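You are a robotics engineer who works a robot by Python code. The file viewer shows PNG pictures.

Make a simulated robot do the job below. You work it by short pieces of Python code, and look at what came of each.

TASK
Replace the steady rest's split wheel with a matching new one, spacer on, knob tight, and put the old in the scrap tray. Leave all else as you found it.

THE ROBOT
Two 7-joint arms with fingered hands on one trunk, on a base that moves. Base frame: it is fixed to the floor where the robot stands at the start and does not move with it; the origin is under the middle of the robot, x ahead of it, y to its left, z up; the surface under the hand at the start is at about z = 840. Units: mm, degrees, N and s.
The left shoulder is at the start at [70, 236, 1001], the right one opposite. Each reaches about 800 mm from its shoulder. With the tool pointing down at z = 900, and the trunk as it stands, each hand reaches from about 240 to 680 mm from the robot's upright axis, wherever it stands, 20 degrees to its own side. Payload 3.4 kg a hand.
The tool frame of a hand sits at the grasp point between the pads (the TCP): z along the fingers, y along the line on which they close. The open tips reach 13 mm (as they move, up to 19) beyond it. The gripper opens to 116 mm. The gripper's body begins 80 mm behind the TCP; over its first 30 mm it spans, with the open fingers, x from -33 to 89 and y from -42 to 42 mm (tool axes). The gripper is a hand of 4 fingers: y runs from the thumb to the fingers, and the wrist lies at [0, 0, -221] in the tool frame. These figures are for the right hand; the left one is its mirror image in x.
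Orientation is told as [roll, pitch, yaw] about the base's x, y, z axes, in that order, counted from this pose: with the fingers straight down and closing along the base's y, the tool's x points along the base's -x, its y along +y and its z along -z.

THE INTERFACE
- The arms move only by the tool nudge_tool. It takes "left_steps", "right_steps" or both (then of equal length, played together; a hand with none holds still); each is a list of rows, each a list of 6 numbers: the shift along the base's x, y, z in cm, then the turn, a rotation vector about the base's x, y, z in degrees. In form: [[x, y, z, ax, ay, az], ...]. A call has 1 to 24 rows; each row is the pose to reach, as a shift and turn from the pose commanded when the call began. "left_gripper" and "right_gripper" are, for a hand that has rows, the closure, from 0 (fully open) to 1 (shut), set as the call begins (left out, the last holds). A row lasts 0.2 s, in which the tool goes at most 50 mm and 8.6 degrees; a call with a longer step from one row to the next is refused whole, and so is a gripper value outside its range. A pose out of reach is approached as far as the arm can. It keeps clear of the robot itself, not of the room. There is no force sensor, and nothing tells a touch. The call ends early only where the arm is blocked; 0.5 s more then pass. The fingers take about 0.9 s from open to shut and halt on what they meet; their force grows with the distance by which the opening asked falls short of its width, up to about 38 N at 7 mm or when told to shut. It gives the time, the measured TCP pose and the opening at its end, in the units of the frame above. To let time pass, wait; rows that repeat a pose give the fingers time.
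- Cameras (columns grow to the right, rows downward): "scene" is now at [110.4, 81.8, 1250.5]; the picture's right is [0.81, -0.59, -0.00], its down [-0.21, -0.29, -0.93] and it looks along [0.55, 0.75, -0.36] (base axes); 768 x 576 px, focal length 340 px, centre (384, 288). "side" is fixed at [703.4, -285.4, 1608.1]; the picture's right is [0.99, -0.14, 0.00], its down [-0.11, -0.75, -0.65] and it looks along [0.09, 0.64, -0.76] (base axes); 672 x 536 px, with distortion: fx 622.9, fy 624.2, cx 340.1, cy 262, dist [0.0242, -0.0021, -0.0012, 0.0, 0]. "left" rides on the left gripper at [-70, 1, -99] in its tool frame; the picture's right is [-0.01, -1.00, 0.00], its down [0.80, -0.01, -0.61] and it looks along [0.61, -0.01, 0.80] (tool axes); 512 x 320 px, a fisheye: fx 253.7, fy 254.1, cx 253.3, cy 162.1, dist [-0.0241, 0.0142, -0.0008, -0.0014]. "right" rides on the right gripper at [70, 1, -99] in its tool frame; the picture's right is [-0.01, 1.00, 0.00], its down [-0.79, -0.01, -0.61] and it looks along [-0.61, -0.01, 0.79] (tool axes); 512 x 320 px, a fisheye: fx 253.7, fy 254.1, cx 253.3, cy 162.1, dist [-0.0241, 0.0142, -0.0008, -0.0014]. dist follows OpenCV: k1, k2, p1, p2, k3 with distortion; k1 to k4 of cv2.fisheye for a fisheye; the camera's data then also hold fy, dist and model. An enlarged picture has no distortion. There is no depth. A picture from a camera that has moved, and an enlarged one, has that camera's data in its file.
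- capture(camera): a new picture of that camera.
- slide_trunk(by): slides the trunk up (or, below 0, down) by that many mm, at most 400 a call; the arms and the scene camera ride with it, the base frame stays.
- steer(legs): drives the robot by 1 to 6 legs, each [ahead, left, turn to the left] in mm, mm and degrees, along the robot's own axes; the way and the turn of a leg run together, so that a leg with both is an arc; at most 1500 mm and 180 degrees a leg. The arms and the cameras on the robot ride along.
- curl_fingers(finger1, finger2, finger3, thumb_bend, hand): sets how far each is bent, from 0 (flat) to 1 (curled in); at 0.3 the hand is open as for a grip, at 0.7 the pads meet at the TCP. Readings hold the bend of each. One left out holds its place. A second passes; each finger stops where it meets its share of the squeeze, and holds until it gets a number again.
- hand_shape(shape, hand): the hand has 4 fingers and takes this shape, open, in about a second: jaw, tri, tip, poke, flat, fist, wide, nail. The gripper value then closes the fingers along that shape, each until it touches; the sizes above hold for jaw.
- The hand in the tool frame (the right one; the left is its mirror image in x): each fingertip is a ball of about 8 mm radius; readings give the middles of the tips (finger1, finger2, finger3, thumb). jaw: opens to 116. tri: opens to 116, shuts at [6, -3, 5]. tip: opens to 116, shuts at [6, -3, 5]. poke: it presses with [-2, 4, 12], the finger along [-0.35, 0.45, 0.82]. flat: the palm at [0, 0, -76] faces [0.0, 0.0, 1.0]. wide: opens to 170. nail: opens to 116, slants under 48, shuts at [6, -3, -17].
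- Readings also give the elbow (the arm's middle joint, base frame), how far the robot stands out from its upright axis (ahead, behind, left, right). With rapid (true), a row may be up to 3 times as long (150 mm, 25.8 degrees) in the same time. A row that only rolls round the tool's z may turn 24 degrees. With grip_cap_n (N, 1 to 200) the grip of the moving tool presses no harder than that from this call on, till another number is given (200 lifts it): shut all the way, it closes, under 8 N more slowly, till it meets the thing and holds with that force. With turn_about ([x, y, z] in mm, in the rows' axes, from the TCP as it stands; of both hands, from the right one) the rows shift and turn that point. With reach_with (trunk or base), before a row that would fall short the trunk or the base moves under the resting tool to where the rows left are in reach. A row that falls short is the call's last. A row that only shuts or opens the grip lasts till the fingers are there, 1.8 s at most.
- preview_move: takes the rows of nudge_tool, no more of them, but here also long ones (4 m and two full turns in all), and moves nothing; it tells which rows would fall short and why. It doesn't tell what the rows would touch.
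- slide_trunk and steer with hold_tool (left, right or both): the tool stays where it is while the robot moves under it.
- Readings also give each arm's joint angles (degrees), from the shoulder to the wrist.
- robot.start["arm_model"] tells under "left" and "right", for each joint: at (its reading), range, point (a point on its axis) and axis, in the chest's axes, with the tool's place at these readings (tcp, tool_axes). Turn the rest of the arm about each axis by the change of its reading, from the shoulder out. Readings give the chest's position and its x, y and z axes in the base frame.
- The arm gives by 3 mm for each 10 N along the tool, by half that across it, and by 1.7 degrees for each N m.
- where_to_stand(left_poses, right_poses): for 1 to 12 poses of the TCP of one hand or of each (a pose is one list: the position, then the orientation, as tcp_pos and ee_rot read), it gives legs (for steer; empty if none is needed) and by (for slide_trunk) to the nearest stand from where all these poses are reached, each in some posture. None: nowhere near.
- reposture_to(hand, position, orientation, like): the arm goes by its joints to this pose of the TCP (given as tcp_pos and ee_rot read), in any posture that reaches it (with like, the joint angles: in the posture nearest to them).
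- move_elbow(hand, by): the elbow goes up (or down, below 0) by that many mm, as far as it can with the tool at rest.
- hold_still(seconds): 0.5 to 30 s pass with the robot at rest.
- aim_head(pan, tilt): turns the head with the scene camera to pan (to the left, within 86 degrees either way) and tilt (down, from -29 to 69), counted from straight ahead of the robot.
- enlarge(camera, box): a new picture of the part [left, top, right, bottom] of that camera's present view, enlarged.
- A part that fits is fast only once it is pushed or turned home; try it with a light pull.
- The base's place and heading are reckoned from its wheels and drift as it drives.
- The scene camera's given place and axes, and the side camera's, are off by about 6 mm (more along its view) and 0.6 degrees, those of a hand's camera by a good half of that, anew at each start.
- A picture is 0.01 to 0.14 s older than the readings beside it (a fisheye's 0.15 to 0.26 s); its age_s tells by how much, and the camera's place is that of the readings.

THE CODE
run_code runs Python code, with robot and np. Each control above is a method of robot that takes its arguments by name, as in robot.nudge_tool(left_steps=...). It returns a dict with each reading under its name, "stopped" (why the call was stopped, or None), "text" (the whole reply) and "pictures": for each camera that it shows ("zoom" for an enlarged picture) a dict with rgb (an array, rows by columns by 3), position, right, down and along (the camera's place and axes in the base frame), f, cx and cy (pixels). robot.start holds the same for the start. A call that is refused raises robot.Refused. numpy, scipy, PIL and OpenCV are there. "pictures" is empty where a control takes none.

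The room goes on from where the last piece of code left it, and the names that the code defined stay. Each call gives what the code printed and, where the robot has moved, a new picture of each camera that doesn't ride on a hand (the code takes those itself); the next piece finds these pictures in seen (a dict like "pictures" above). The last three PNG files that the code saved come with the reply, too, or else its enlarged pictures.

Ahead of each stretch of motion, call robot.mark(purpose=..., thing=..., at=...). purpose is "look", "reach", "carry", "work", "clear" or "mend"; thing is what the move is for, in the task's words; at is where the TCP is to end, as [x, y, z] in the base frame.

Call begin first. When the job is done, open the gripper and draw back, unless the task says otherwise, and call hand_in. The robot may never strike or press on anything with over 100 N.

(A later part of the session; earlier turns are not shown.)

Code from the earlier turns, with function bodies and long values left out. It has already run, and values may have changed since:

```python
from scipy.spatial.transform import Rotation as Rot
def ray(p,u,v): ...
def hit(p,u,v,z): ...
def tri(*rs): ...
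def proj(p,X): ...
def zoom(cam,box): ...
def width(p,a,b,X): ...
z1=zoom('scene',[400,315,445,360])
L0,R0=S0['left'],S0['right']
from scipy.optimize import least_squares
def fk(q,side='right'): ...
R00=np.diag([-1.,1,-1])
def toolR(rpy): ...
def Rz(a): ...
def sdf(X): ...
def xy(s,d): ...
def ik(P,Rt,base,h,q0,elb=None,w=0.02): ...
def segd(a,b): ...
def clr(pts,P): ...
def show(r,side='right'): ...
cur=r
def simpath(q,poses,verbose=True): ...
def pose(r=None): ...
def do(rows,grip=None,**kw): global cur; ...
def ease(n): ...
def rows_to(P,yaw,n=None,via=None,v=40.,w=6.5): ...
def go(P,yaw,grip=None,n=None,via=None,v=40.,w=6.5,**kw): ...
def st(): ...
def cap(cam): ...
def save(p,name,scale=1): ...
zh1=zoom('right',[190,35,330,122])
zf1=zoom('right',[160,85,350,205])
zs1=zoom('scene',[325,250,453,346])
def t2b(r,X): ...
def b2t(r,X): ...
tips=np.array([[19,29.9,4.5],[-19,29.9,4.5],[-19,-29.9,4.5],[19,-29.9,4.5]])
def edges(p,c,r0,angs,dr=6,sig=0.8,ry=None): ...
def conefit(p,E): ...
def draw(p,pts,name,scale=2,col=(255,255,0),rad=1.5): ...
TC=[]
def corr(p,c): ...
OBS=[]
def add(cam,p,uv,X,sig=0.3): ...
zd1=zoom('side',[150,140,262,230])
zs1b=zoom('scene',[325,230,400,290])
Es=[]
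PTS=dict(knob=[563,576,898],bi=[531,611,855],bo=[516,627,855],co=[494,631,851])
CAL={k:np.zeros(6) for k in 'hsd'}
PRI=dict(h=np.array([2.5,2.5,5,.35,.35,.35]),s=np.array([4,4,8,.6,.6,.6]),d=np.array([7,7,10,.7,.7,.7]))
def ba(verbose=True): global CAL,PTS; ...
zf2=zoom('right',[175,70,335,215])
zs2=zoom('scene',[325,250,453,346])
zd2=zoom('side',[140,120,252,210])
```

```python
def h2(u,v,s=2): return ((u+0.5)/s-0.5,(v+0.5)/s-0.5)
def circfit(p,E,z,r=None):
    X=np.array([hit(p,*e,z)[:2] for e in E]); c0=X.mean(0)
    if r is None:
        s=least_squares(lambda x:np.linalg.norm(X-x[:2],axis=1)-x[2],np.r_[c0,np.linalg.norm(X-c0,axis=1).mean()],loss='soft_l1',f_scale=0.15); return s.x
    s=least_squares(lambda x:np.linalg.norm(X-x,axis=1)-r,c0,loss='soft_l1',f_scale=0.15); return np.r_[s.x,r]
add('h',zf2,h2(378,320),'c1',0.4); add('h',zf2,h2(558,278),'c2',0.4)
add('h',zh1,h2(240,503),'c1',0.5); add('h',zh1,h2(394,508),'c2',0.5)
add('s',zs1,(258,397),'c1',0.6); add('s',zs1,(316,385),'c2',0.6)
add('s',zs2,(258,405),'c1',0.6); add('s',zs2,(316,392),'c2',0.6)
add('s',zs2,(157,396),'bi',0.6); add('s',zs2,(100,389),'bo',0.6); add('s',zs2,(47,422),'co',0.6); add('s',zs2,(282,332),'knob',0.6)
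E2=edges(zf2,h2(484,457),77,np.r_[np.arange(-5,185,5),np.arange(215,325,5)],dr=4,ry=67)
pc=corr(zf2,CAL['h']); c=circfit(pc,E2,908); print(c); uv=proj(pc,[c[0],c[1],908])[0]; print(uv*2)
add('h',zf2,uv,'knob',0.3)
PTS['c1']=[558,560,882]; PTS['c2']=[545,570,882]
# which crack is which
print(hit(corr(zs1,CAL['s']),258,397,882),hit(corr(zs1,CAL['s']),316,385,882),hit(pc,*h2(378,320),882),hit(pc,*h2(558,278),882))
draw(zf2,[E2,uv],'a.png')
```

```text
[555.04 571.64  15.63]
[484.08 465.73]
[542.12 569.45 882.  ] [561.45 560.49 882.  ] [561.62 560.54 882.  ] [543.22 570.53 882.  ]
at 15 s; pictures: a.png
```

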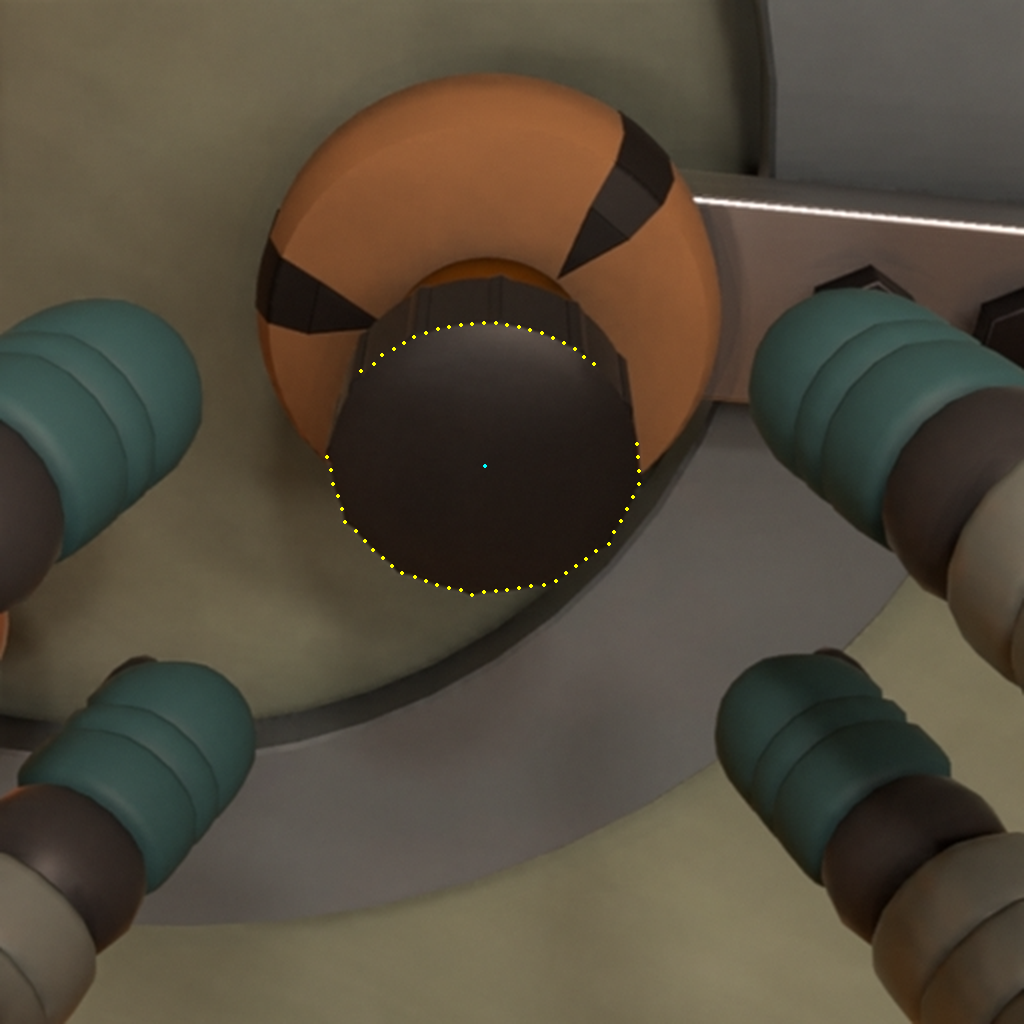

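```python
OBS=[(c,p,uv,({'c1':'c2','c2':'c1'}.get(X,X) if (c=='h' and isinstance(X,str)) else X),s) for c,p,uv,X,s in OBS]
add('d',zd1,(241,209),'c1',0.6); add('d',zd1,(304,224),'c2',0.6)
PTS['c1']=[543,570,882]; PTS['c2']=[561,560,882]
ba()
pc=corr(zf2,CAL['h'])
# overlay model circles on the close scene picture from the start for the heights of the stack
def circ(c,r,z,n=72): a=np.linspace(0,2*np.pi,n,endpoint=False); return np.c_[c[0]+r*np.cos(a),c[1]+r*np.sin(a),np.full(n,z)]
o,d=ray(z1,364,167); K=PTS['knob']
print(np.degrees(np.arcsin(-d[2])))
Xk=o+d*np.linalg.norm(np.array([571,576,900.])-o)
for zz in range(900,848,-2): print(zz-900,proj(z1,[Xk[0],Xk[1],Xk[2]+zz-900])[0], end=' | ')
```

```text
h [ 1.64 -1.59 -7.03 -0.05  0.24  0.27] +- [0.52 0.51 0.58 0.21 0.2  0.18]
s [ 0.84 -1.64 -7.16  0.05 -0.57  0.1 ] +- [2.63 2.62 3.93 0.23 0.23 0.25]
d [-6.35  0.68 -0.74  0.11 -0.46 -0.14] +- [5.63 5.81 9.15 0.34 0.32 0.49]
knob [555.47 571.92 907.65] +- [0.9  0.94 2.06]
bi [523.77 608.1  865.35] +- [0.81 1.38 2.64]
bo [509.31 624.62 865.37] +- [0.74 1.51 2.64]
co [487.43 629.02 859.32] +- [0.66 1.66 2.9 ]
c1 [543.36 571.45 879.37] +- [0.84 0.96 2.3 ]
c2 [561.96 560.71 881.25] +- [0.95 0.81 2.13]
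res mm [('h', 'tip', 0.3), ('h', 'tip', 0.3), ('h', 'tip', 0.2), ('h', 'tip', 0.5), ('h', 'knob', 0.4), ('s', 'knob', 0.9), ('h', 'bi', 0.0), ('s', 'bi', 0.1), ('h', 'bo', 0.0), ('s', 'bo', 0.1), ('h', 'co', 0.1), ('s', 'co', 0.1), ('s', 'tip', 0.4), ('s', 'tip', 0.4), ('s', 'tip', 0.1), ('d', 'knob', 0.8), ('d', 'bi', 0.2), ('d', 'bo', 0.1), ('d', 'co', 0.2), ('h', 'c2', 0.2), ('h', 'c1', 0.4), ('h', 'c2', 1.0), ('h', 'c1', 0.2), ('s', 'c1', 0.7), ('s', 'c2', 0.6), ('s', 'c1', 0.4), ('s', 'c2', 0.4), ('s', 'bi', 0.2), ('s', 'bo', 0.2), ('s', 'co', 0.3), ('s', 'knob', 1.0), ('h', 'knob', 0.3), ('d', 'c1', 0.5), ('d', 'c2', 0.2)]
27.569507457177515
0 [364.01 167.05] | -2 [363.57 177.35] | -4 [363.12 187.63] | -6 [362.68 197.89] | -8 [362.24 208.13] | -10 [361.8  218.35] | -12 [361.36 228.55] | -14 [360.92 238.73] | -16 [360.48 248.89] | -18 [360.04 259.03] | -20 [359.6  269.16] | -22 [359.16 279.26] | -24 [358.73 289.35] | -26 [358.29 299.41] | -28 [357.86 309.46] | -30 [357.43 319.49] | -32 [356.99 329.5 ] | -34 [356.56 339.49] | -36 [356.13 349.46] | -38 [355.7  359.41] | -40 [355.27 369.35] | -42 [354.84 379.26] | -44 [354.41 389.16] | -46 [353.99 399.04] | -48 [353.56 408.9 ] | -50 [353.14 418.74] |
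at 15 s; pictures: none, as the robot has not moved
```

```python
go((555.5,571.9,905.5),47,v=12)
zf3=zoom('right',[175,85,335,230]); zf3['r']=cur; save(zf3,'a.png',2)
print(zf3['position'],b2t(cur,zf3['position']))
```

```text
t 16.4 None tcp [555.2, 572.2, 904.3] [0.3, -0.4, 46.9] w 43.7 q [101.6, 72.4, -121.3, 97.8, -89.7, 69.1, 165.6] elb [681.7, 310.0, 1231.5] elb-board 130 chest [223.7, 70.4, 1226.8]
[ 507.8  518.5 1003.6] [[ 70.9   -1.56 -99.81]]
at 16 s; pictures: scene, side, a.png
```

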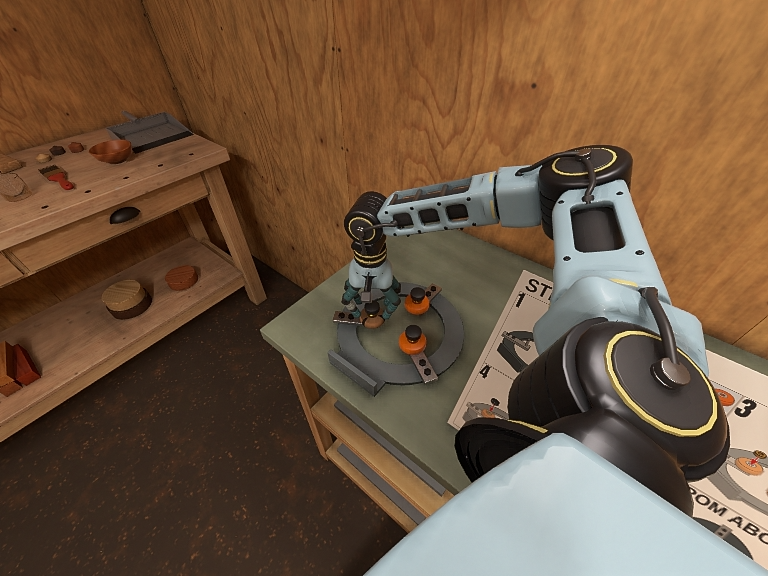

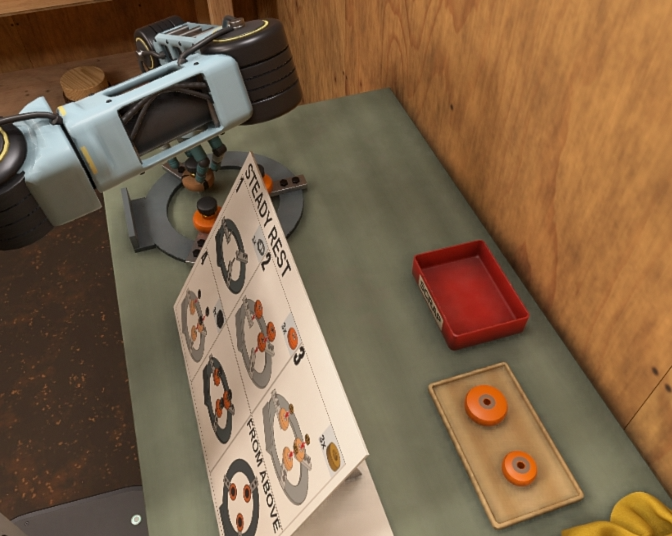

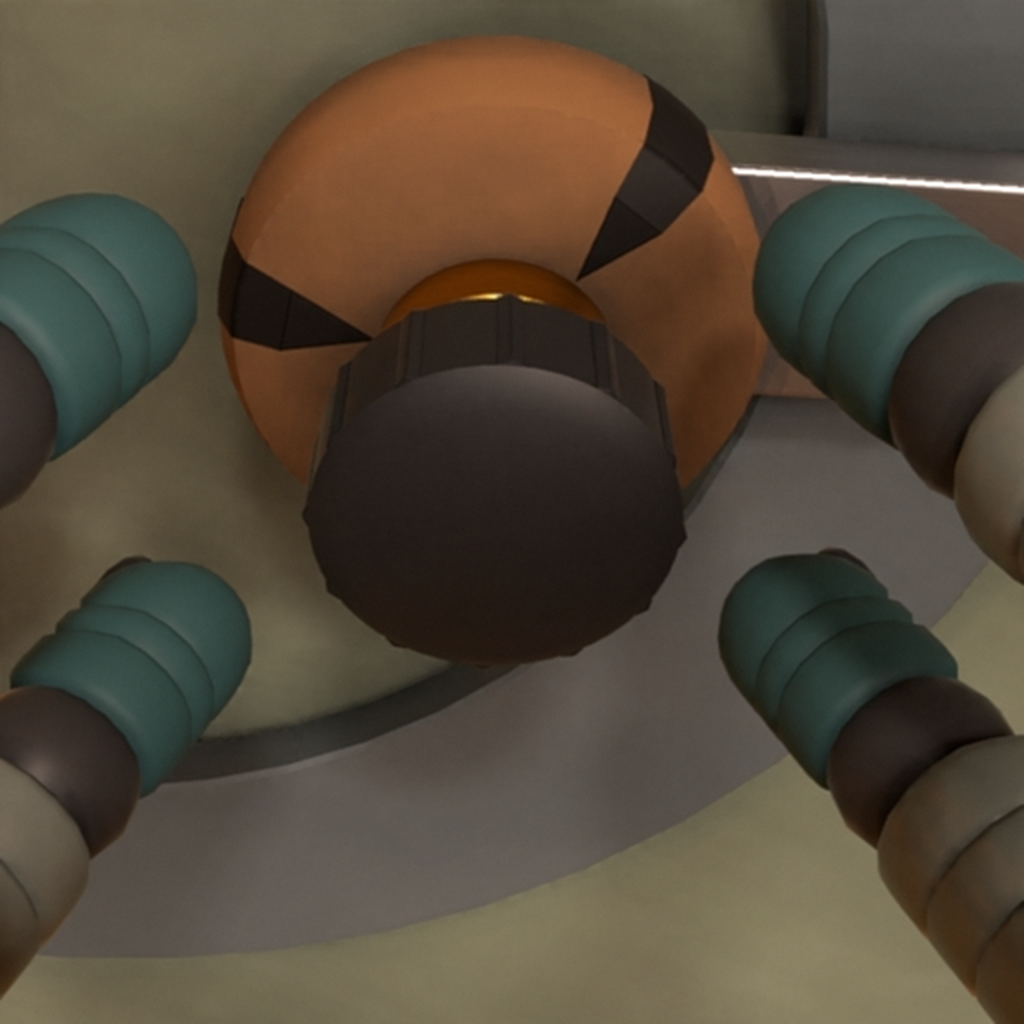

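```python
def axes(p): A=np.stack([p['right'],p['down'],p['along']],1); u,_,vt=np.linalg.svd(A); return u@vt
samples=[(R0,robot.start),(zf1,zf1['r']),(zf2,zf2['r']),(zf3,zf3['r'])]
for p,r in samples:
    P,Rm=pose(r); print(b2t(r,p['position']), (Rm.T@axes(p)).T.ravel().round(4).tolist())
MR=Rot.from_matrix([pose(r)[1].T@axes(p) for p,r in samples]).mean().as_matrix()
MT=np.array([70.3,0.6,-99.4])
def campose(p):
    Rm=axes(p)@MR.T; return np.array(p['position'])-Rm@MT, Rm
def rpy(Rm): return Rot.from_matrix(Rm@R00).as_euler('xyz',degrees=True)
for p,r in samples:
    P,Rm=campose(p); print(P,rpy(Rm),r['right_tcp_pos'],r['right_ee_rot'])
    q=r['right_joint angles']; pp,RR,_=fk(q); Ac=np.array(r['chest axes']).T; print('   fk',Ac@pp+r['chest position'],rpy(Ac@RR))
```

```text
[[  70.48    0.12 -100.28]] [-0.009, 1.0, -0.0013, -0.7933, -0.0079, -0.6087, -0.6087, -0.0044, 0.7934]
[[ 70.35   0.4  -99.48]] [-0.0088, 1.0, 0.0019, -0.7943, -0.0058, -0.6075, -0.6075, -0.0068, 0.7943]
[[ 70.15  -0.15 -97.46]] [-0.0117, 0.9999, 0.0, -0.7939, -0.0093, -0.6079, -0.6079, -0.0071, 0.794]
[[ 70.9   -1.56 -99.81]] [-0.0088, 1.0, 0.0018, -0.7954, -0.0059, -0.6061, -0.6061, -0.0068, 0.7954]
[ 476.08    8.86 1098.28] [0.01 0.01 0.03] [476.1, 9.1, 1097.3] [-0.1, 0.1, 0.0]
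   fk [ 473.76    7.41 1099.98] [ 0.02  0.03 -0.02]
[ 537.12  574.13 1021.87] [ 0.13  0.11 64.15] [536.9, 574.3, 1021.8] [0.2, 0.1, 64.1]
   fk [ 538.23  572.64 1023.31] [ 0.23  0.07 64.14]
[554.36 570.27 934.39] [-0.27  0.17 48.08] [553.6, 570.7, 936.3] [-0.3, 0.2, 48.2]
   fk [555.93 567.58 935.7 ] [-0.24  0.22 48.14]
[556.29 570.1  904.56] [ 0.23 -0.29 46.94] [555.2, 572.2, 904.3] [0.3, -0.4, 46.9]
   fk [557.87 570.28 905.75] [ 0.34 -0.5  46.9 ]
at 16 s; pictures: none, as the robot has not moved
```

```python
def c2b(p,X): P,Rm=campose(p); return P+np.atleast_2d(X)@Rm.T
def b2c(p,X): P,Rm=campose(p); return (np.atleast_2d(X)-P)@Rm
Xt=c2b(zf1,tips); k=0; NO=[]
for i,(c,p,uv,X,s) in enumerate(OBS):
    if not isinstance(X,str): X=Xt[np.linalg.norm(Xt-X,axis=1).argmin()]
    NO.append((c,p,uv,X,s))
OBS=NO
E3=edges(zf3,h2(495,513),94,np.r_[np.arange(-5,185,5),np.arange(215,325,5)],dr=4,ry=74.5)
pc=corr(zf3,CAL['h']); c=circfit(pc,E3,907.5); print(c); uv=proj(pc,[c[0],c[1],907.5])[0]
add('h',zf3,uv,'knob',0.3); add('h',zf3,h2(373,340),'c2',0.4); add('h',zf3,h2(577,281),'c1',0.4)
ba()
for p,E in ((zf2,E2),(zf3,E3)):
    pc=corr(p,CAL['h']); c=circfit(pc,E,PTS['knob'][2]); print(c,b2c(p,[c[0],c[1],PTS['knob'][2]]))
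```

```text
[555.   571.14  15.67]
h [ 1.62 -1.72 -7.13 -0.11  0.14  0.2 ] +- [0.46 0.5  0.58 0.2  0.18 0.18]
s [ 1.1  -3.09 -9.99 -0.08 -0.54  0.02] +- [2.57 2.48 3.56 0.21 0.22 0.24]
d [-4.51  1.11 -1.82  0.07 -0.46 -0.19] +- [5.55 5.8  9.11 0.34 0.31 0.49]
knob [556.51 572.49 905.38] +- [0.81 0.86 1.71]
bi [524.59 608.98 862.77] +- [0.75 1.28 2.28]
bo [510.   625.63 862.78] +- [0.69 1.4  2.29]
co [487.96 630.09 856.59] +- [0.62 1.55 2.54]
c1 [544.35 571.81 877.3 ] +- [0.75 0.89 1.98]
c2 [563.02 561.33 879.01] +- [0.86 0.74 1.81]
res mm [('h', 'tip', 0.3), ('h', 'tip', 0.3), ('h', 'tip', 0.2), ('h', 'tip', 0.5), ('h', 'knob', 0.4), ('s', 'knob', 1.1), ('h', 'bi', 0.0), ('s', 'bi', 0.1), ('h', 'bo', 0.0), ('s', 'bo', 0.1), ('h', 'co', 0.2), ('s', 'co', 0.2), ('s', 'tip', 0.6), ('s', 'tip', 0.5), ('s', 'tip', 0.2), ('d', 'knob', 0.7), ('d', 'bi', 0.1), ('d', 'bo', 0.1), ('d', 'co', 0.1), ('h', 'c2', 0.2), ('h', 'c1', 0.3), ('h', 'c2', 1.2), ('h', 'c1', 0.3), ('s', 'c1', 0.7), ('s', 'c2', 0.5), ('s', 'c1', 0.5), ('s', 'c2', 0.3), ('s', 'bi', 0.2), ('s', 'bo', 0.2), ('s', 'co', 0.4), ('s', 'knob', 1.2), ('h', 'knob', 0.2), ('d', 'c1', 0.5), ('d', 'c2', 0.2), ('h', 'knob', 0.3), ('h', 'c2', 0.5), ('h', 'c1', 0.4)]
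[556.3  572.58  15.94] [[-3.11  0.23 29.  ]]
[556.29 572.13  16.02] [[-1.49  1.38 -0.81]]
at 16 s; pictures: none, as the robot has not moved
```

```python
robot.mark(purpose='work',thing='knob of the split wheel',at=[556.3,572.1,904.5])
do([[0,0.2,0,0,0,0]]*4,grip=1.0); st(); print(cur['right_fingertips'],cur['right_bend'])
BOX=[175,85,335,230]
def hz(name='a.png',box=BOX):
    z=zoom('right',box); z['r']=cur
    if name: save(z,name,2)
    P,Rm=campose(z); print('campose',P,rpy(Rm)); return z
zf4=hz()
zs4=zoom('scene',[320,260,480,400]); save(zs4,'b.png')
```

```text
t 17.8 None tcp [556.5, 573.4, 904.0] [0.1, -0.5, 47.0] w 9.0 q [101.4, 72.1, -121.3, 97.3, -89.5, 68.9, 165.3] elb [683.6, 312.9, 1233.9] elb-board 132 chest [223.8, 70.1, 1226.8]
[[19.4, 13.8, 4.7], [-19.0, 13.4, 4.6], [-18.5, -12.6, 4.8], [18.8, -13.6, 5.1]] [0.66, 0.66, 0.66, 0.67]
campose [556.88 572.27 903.94] [ 0.19 -0.44 46.98]
at 18 s; pictures: scene, side, a.png, b.png
```

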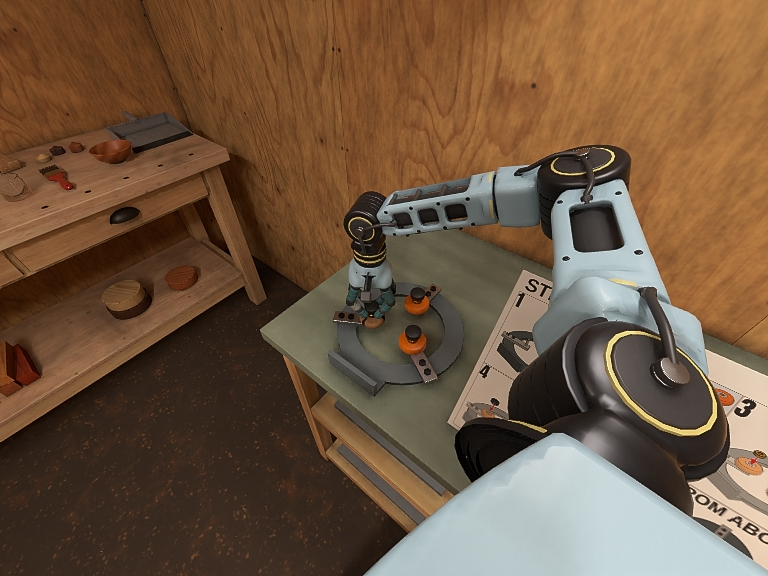

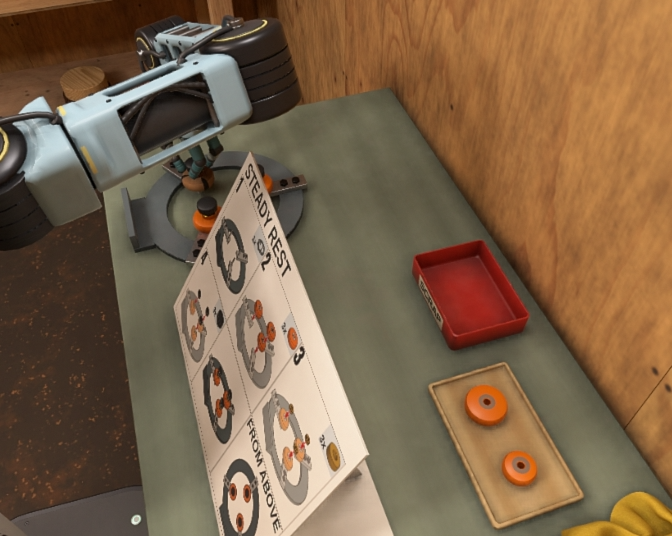

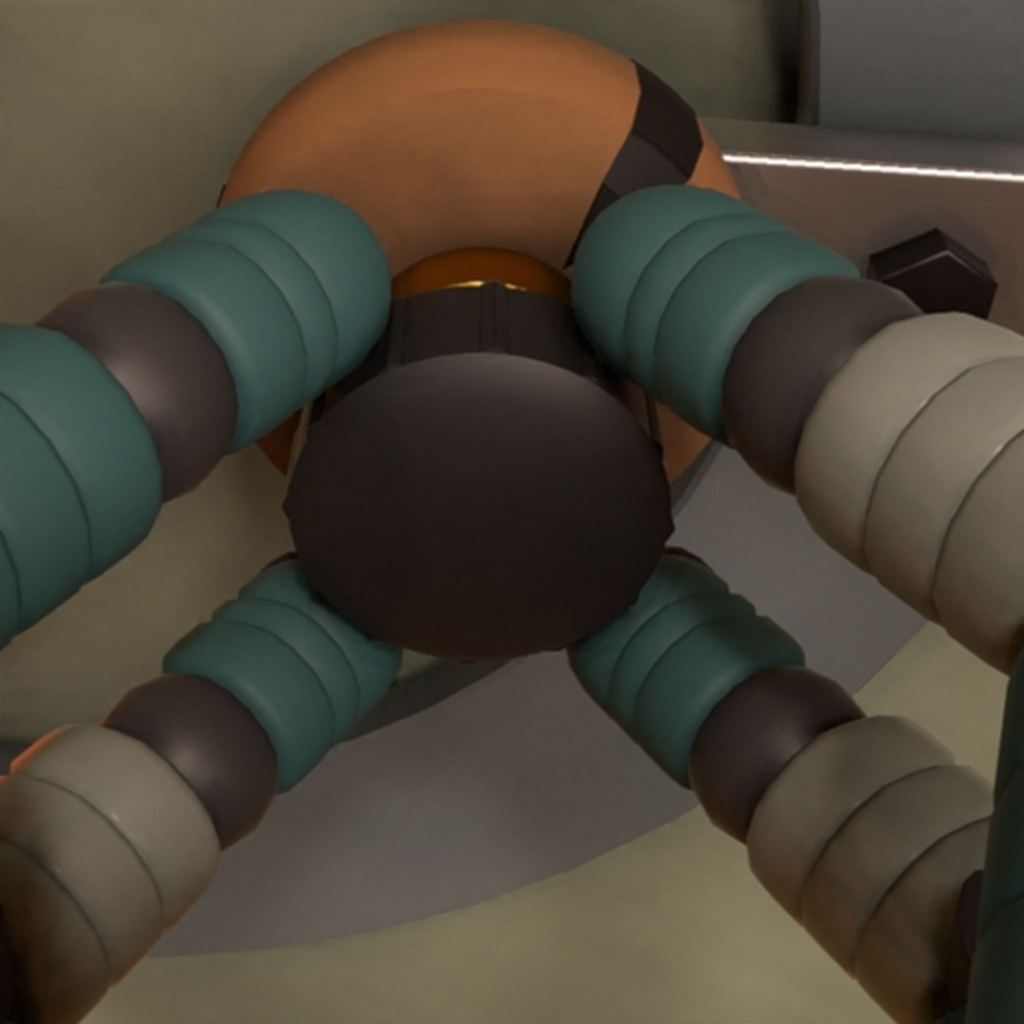

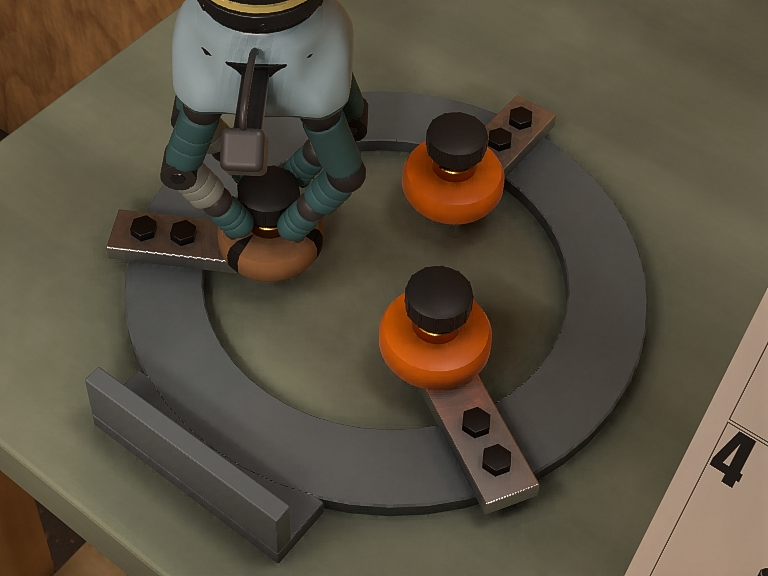

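```python
do([[0,0,0,0,0,a] for a in (6,14,22,30)]); st(); print(cur['right_fingertips'])
zf5=hz()
zs5=zoom('scene',[320,260,480,400]); save(zs5,'b.png')
```

```text
t 19.2 None tcp [553.0, 574.2, 903.9] [0.5, -0.2, 76.0] w 2.5 q [99.8, 72.3, -119.5, 97.0, -89.3, 68.9, 135.8] elb [682.5, 315.5, 1230.4] elb-board 128 chest [221.3, 71.3, 1225.7]
[[19.2, 8.0, 2.6], [-19.6, 2.4, 1.3], [-19.4, -3.8, 0.9], [21.0, 3.9, -1.6]]
campose [553.34 573.22 902.96] [ 0.57 -0.05 76.09]
at 19 s; pictures: scene, side, a.png, b.png
```

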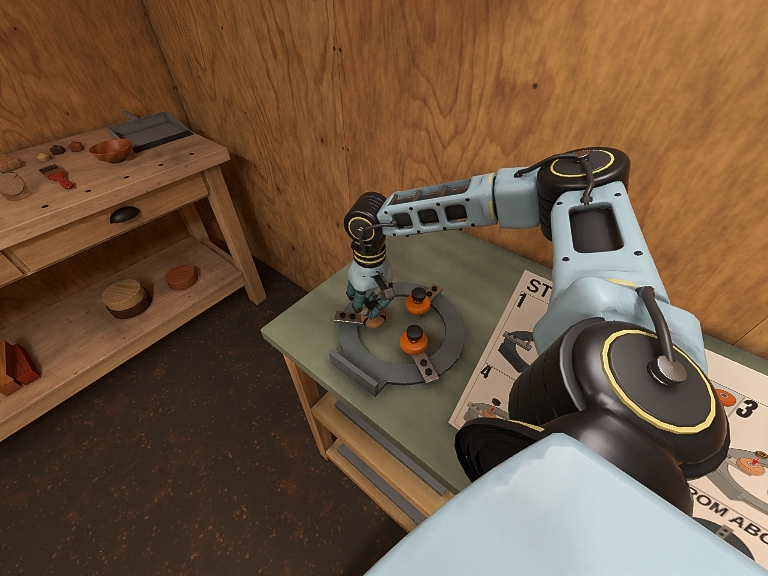

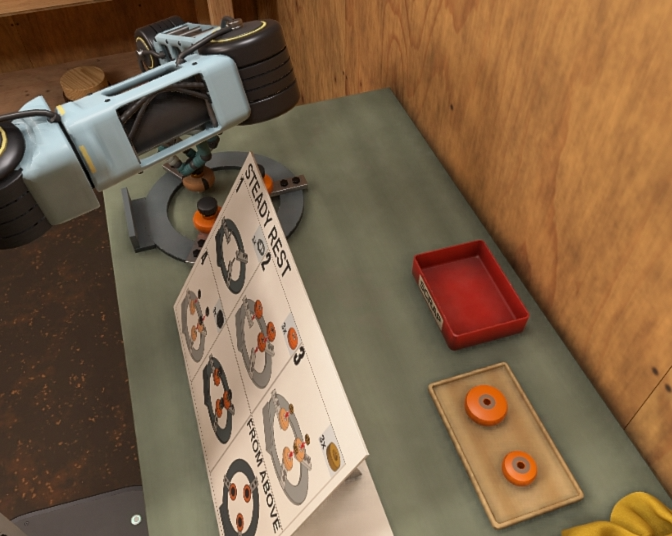

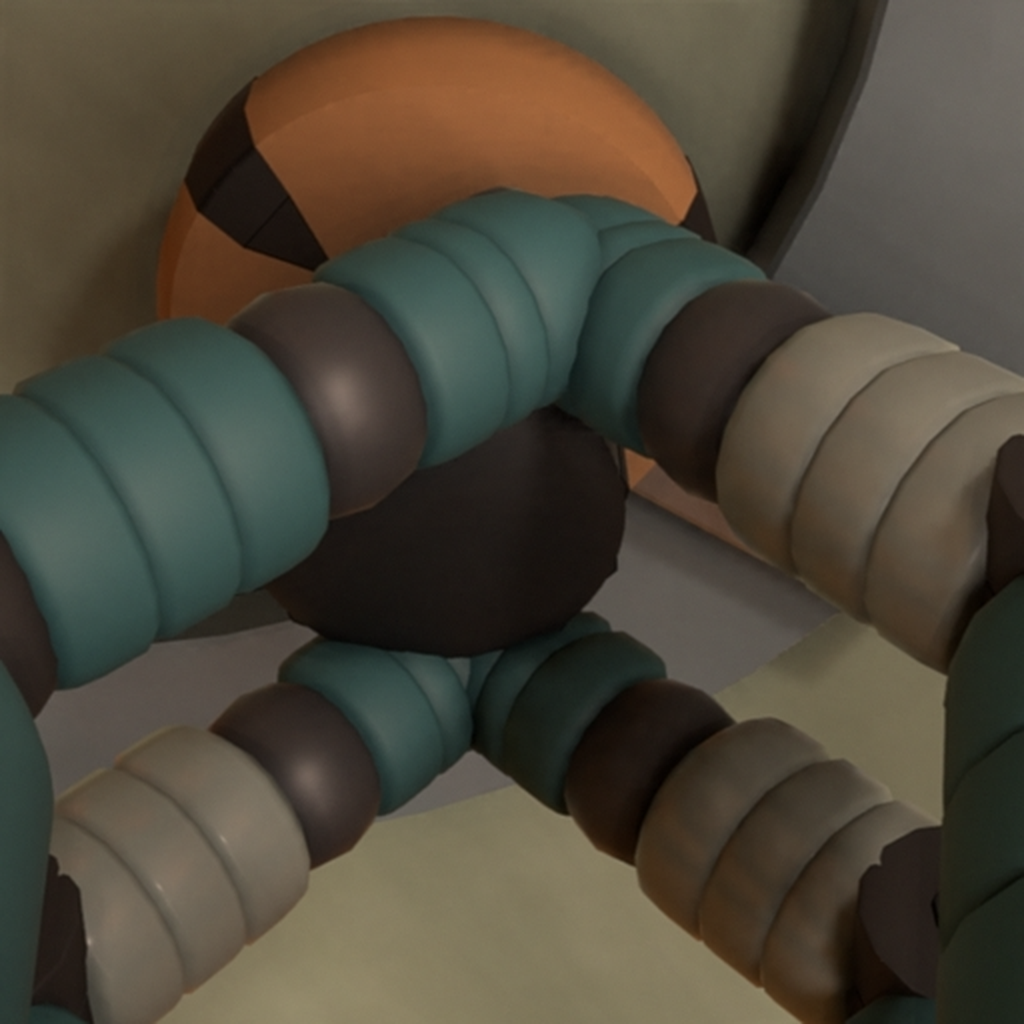

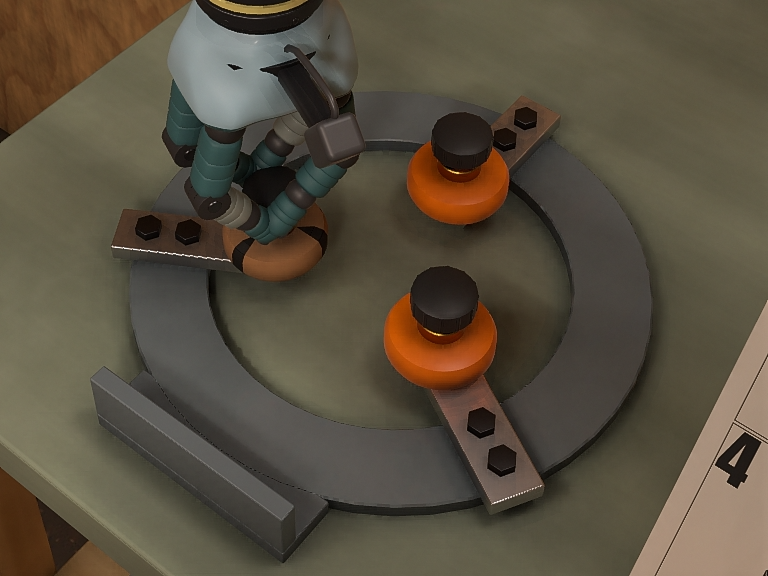

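```python
robot.mark(purpose='mend',thing='knob of the split wheel',at=[556.3,572.1,904.5])
do([[0,0,0,0,0,0]]*2,grip=1-28/116); st(); print(cur['right_fingertips'],cur['right_bend'])
zf6=hz()
zd6=zoom('side',[110,130,320,280]); save(zd6,'b.png')
def knobfit(z,zz,c0=None,r=16.0):
    pc=corr(z,CAL['h']); 
    if c0 is None: c0=PTS['knob'][:2]
    for it in range(2):
        uv=proj(pc,circ(c0,r,zz)); lo,hi=uv.min(0),uv.max(0)
        E=edges(z,(lo+hi)/2,(hi-lo)[0]/2,np.r_[np.arange(-5,185,5),np.arange(220,320,4)],dr=10 if it==0 else 3,ry=(hi-lo)[1]/2)
        c=circfit(pc,E,zz); c0=c[:2]
    return c,E
c,E6=knobfit(zf6,905.4); print(c,b2c(zf6,[c[0],c[1],905.4]))
```

```text
t 20.8 None tcp [561.6, 572.2, 903.0] [0.1, 0.0, 76.6] w 21.0 q [100.0, 72.3, -119.4, 96.7, -89.3, 69.8, 134.8] elb [684.6, 314.9, 1229.5] elb-board 128 chest [226.0, 69.9, 1226.7]
[[19.3, 3.9, -1.7], [-20.0, 0.9, -3.3], [-17.6, -11.9, 1.1], [22.0, -11.2, 0.1]] [0.74, 0.75, 0.68, 0.64]
campose [562.67 571.62 904.4 ] [ 0.16  0.   76.64]
[555.79 572.81  15.95] [[ 0.43  6.97 -0.98]]
at 21 s; pictures: scene, side, a.png, b.png
```

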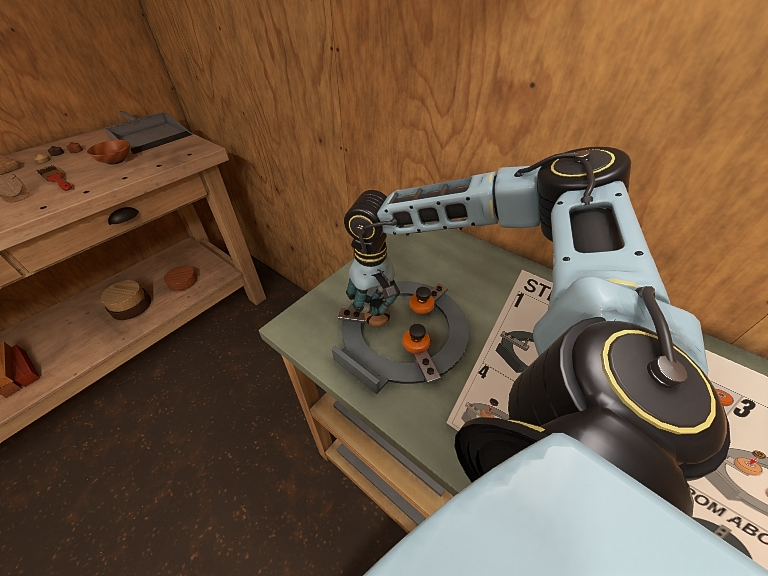

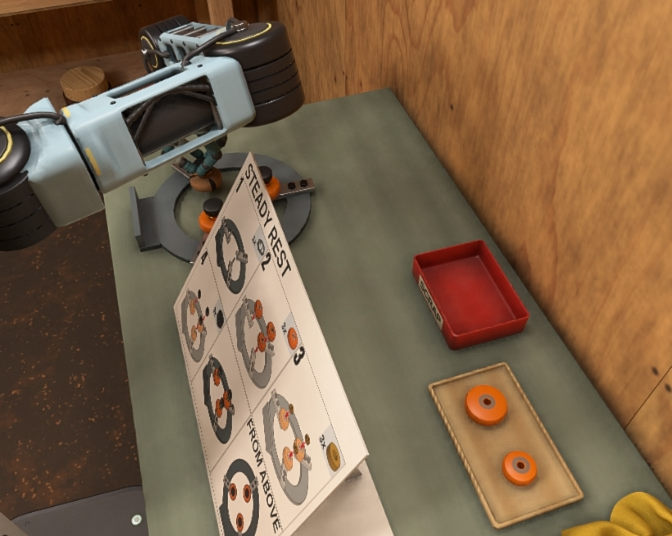

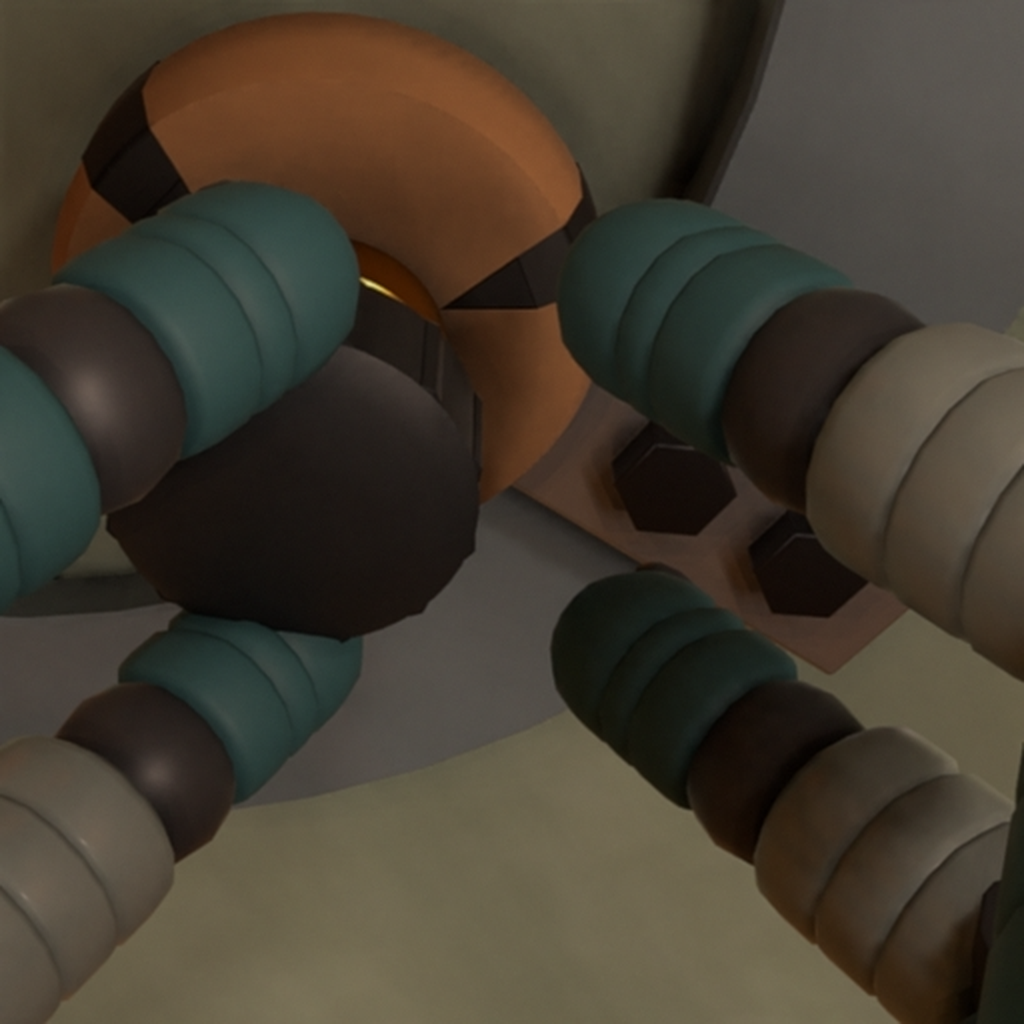

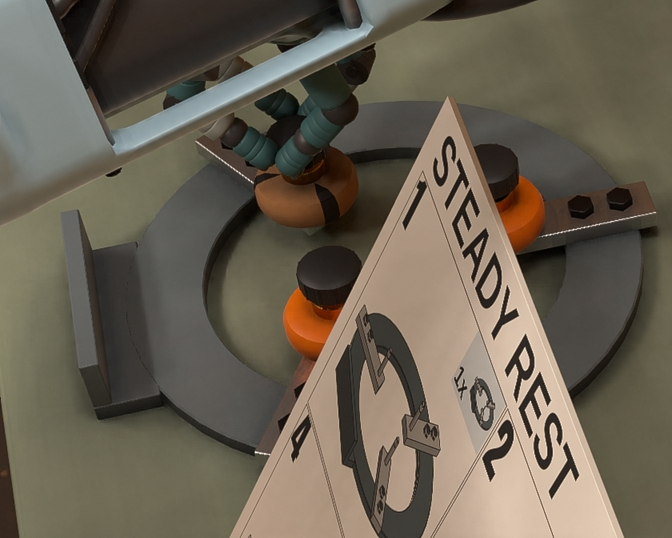

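```python
cur=robot.hold_still(seconds=0.5); st(); print(cur['right_fingertips'],cur['right_bend'])
zf7=hz()
zs7=zoom('scene',[345,280,409,335]); save(zs7,'b.png')
zd7=zoom('side',[170,140,240,200]); save(zd7,'c.png')
```

```text
t 21.3 None tcp [557.1, 573.4, 906.3] [0.1, -0.1, 76.8] w 17.8 q [100.1, 72.3, -119.3, 96.8, -89.4, 69.8, 135.0] elb [682.2, 310.0, 1231.7] elb-board 130 chest [224.1, 69.0, 1227.5]
[[18.7, 10.7, 1.6], [-19.7, 10.4, 2.6], [-18.4, -16.0, 3.6], [21.0, -14.5, 2.9]] [0.69, 0.7, 0.65, 0.64]
campose [557.81 572.95 906.4 ] [-0.04 -0.16 76.76]
at 21 s; pictures: scene, side, a.png, b.png, c.png
```

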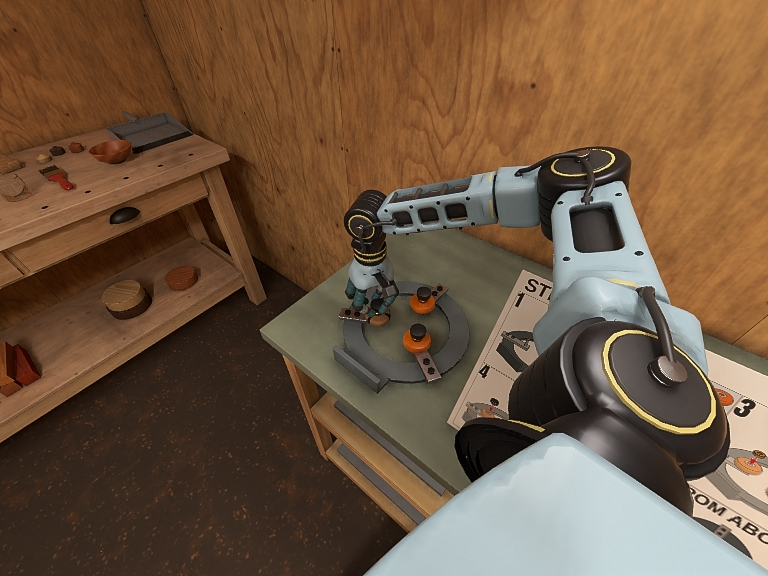

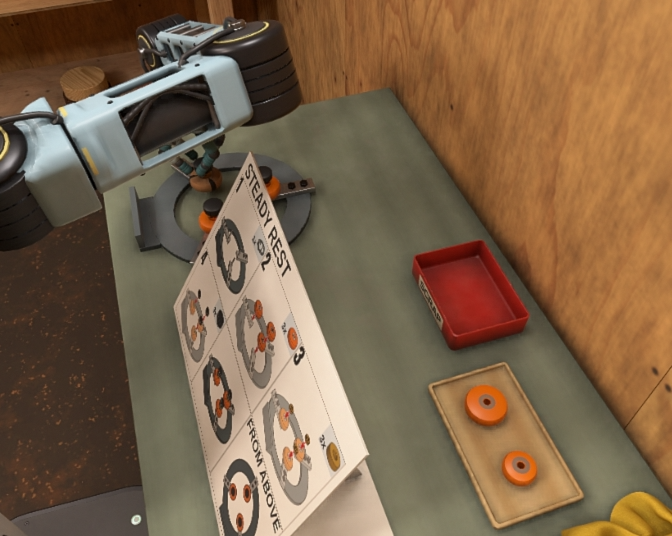

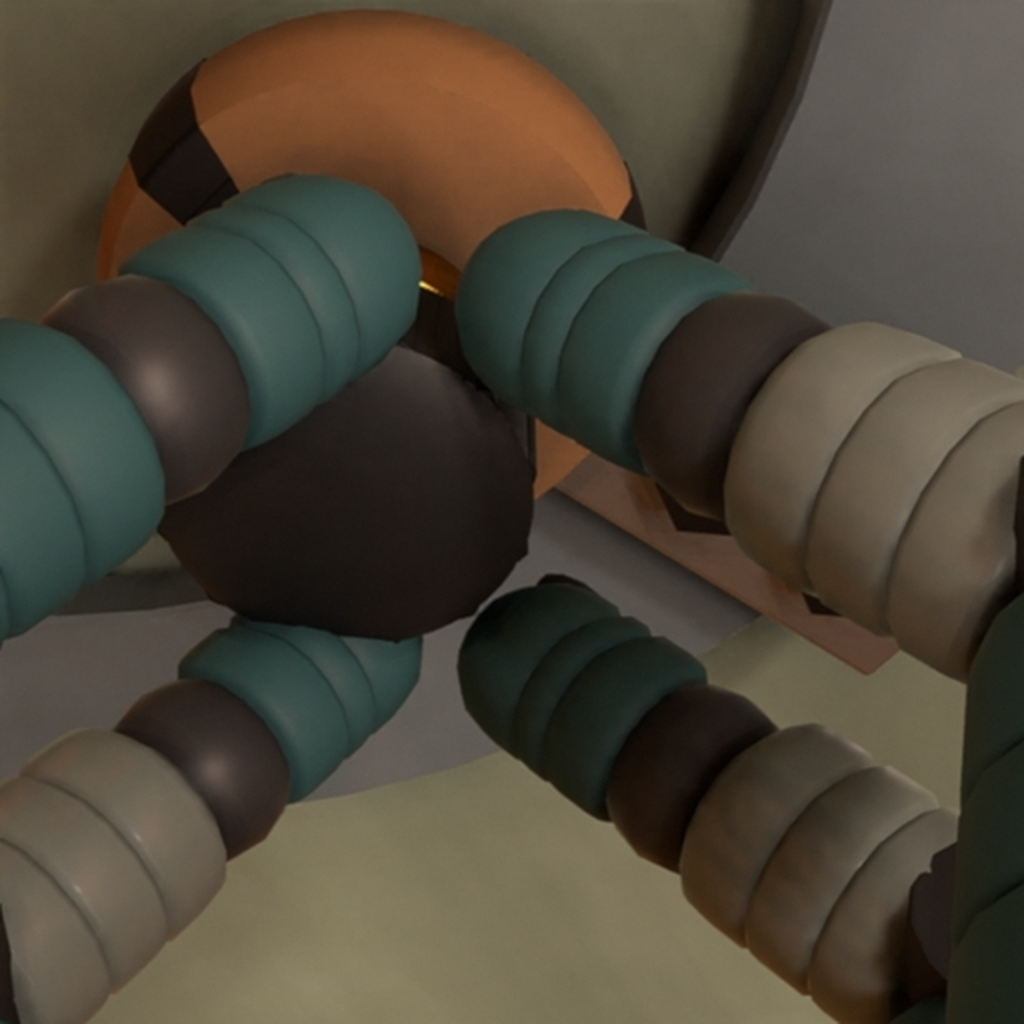

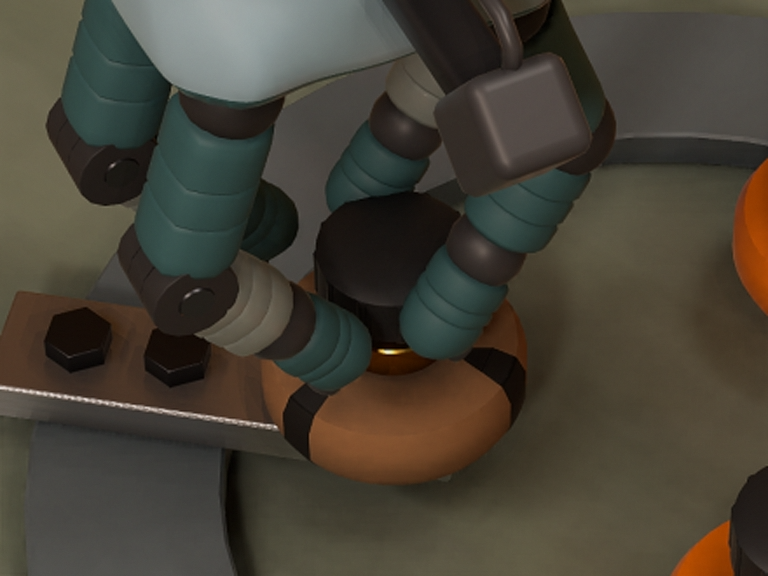

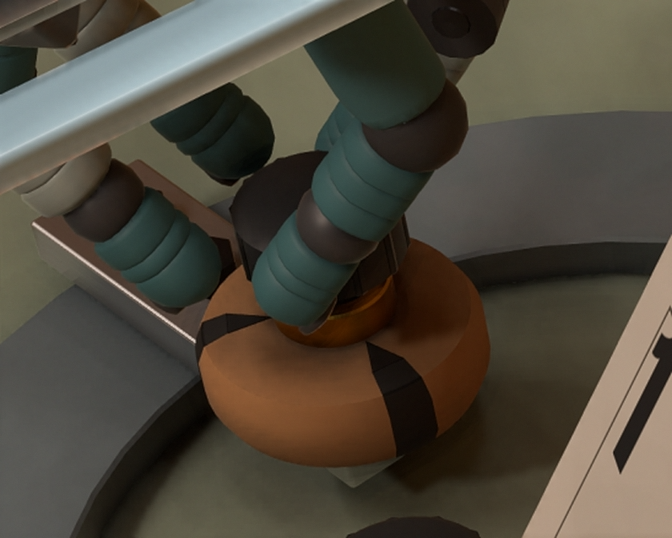

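```python
cur=robot.curl_fingers(hand='right',finger1=0.55,finger2=0.55,finger3=0.73,thumb_bend=0.55); st(); print(cur['right_fingertips'],cur['right_bend'])
zf8=hz(box=[160,80,335,230])
zd8=zoom('side',[110,130,320,280]); save(zd8,'b.png')
```

```text
t 22.8 None tcp [557.6, 571.8, 903.4] [0.1, -0.3, 76.6] w 43.6 q [99.9, 72.4, -119.5, 97.1, -89.7, 69.3, 135.3] elb [684.9, 311.0, 1234.0] elb-board 132 chest [223.2, 69.9, 1227.4]
[[19.5, 29.5, 4.5], [-18.9, 29.6, 5.3], [-18.9, 5.1, -0.7], [19.6, -29.2, 3.9]] [0.55, 0.55, 0.77, 0.55]
campose [559.97 572.4  903.39] [ 0.14 -0.4  76.7 ]
at 23 s; pictures: scene, side, a.png, b.png
```

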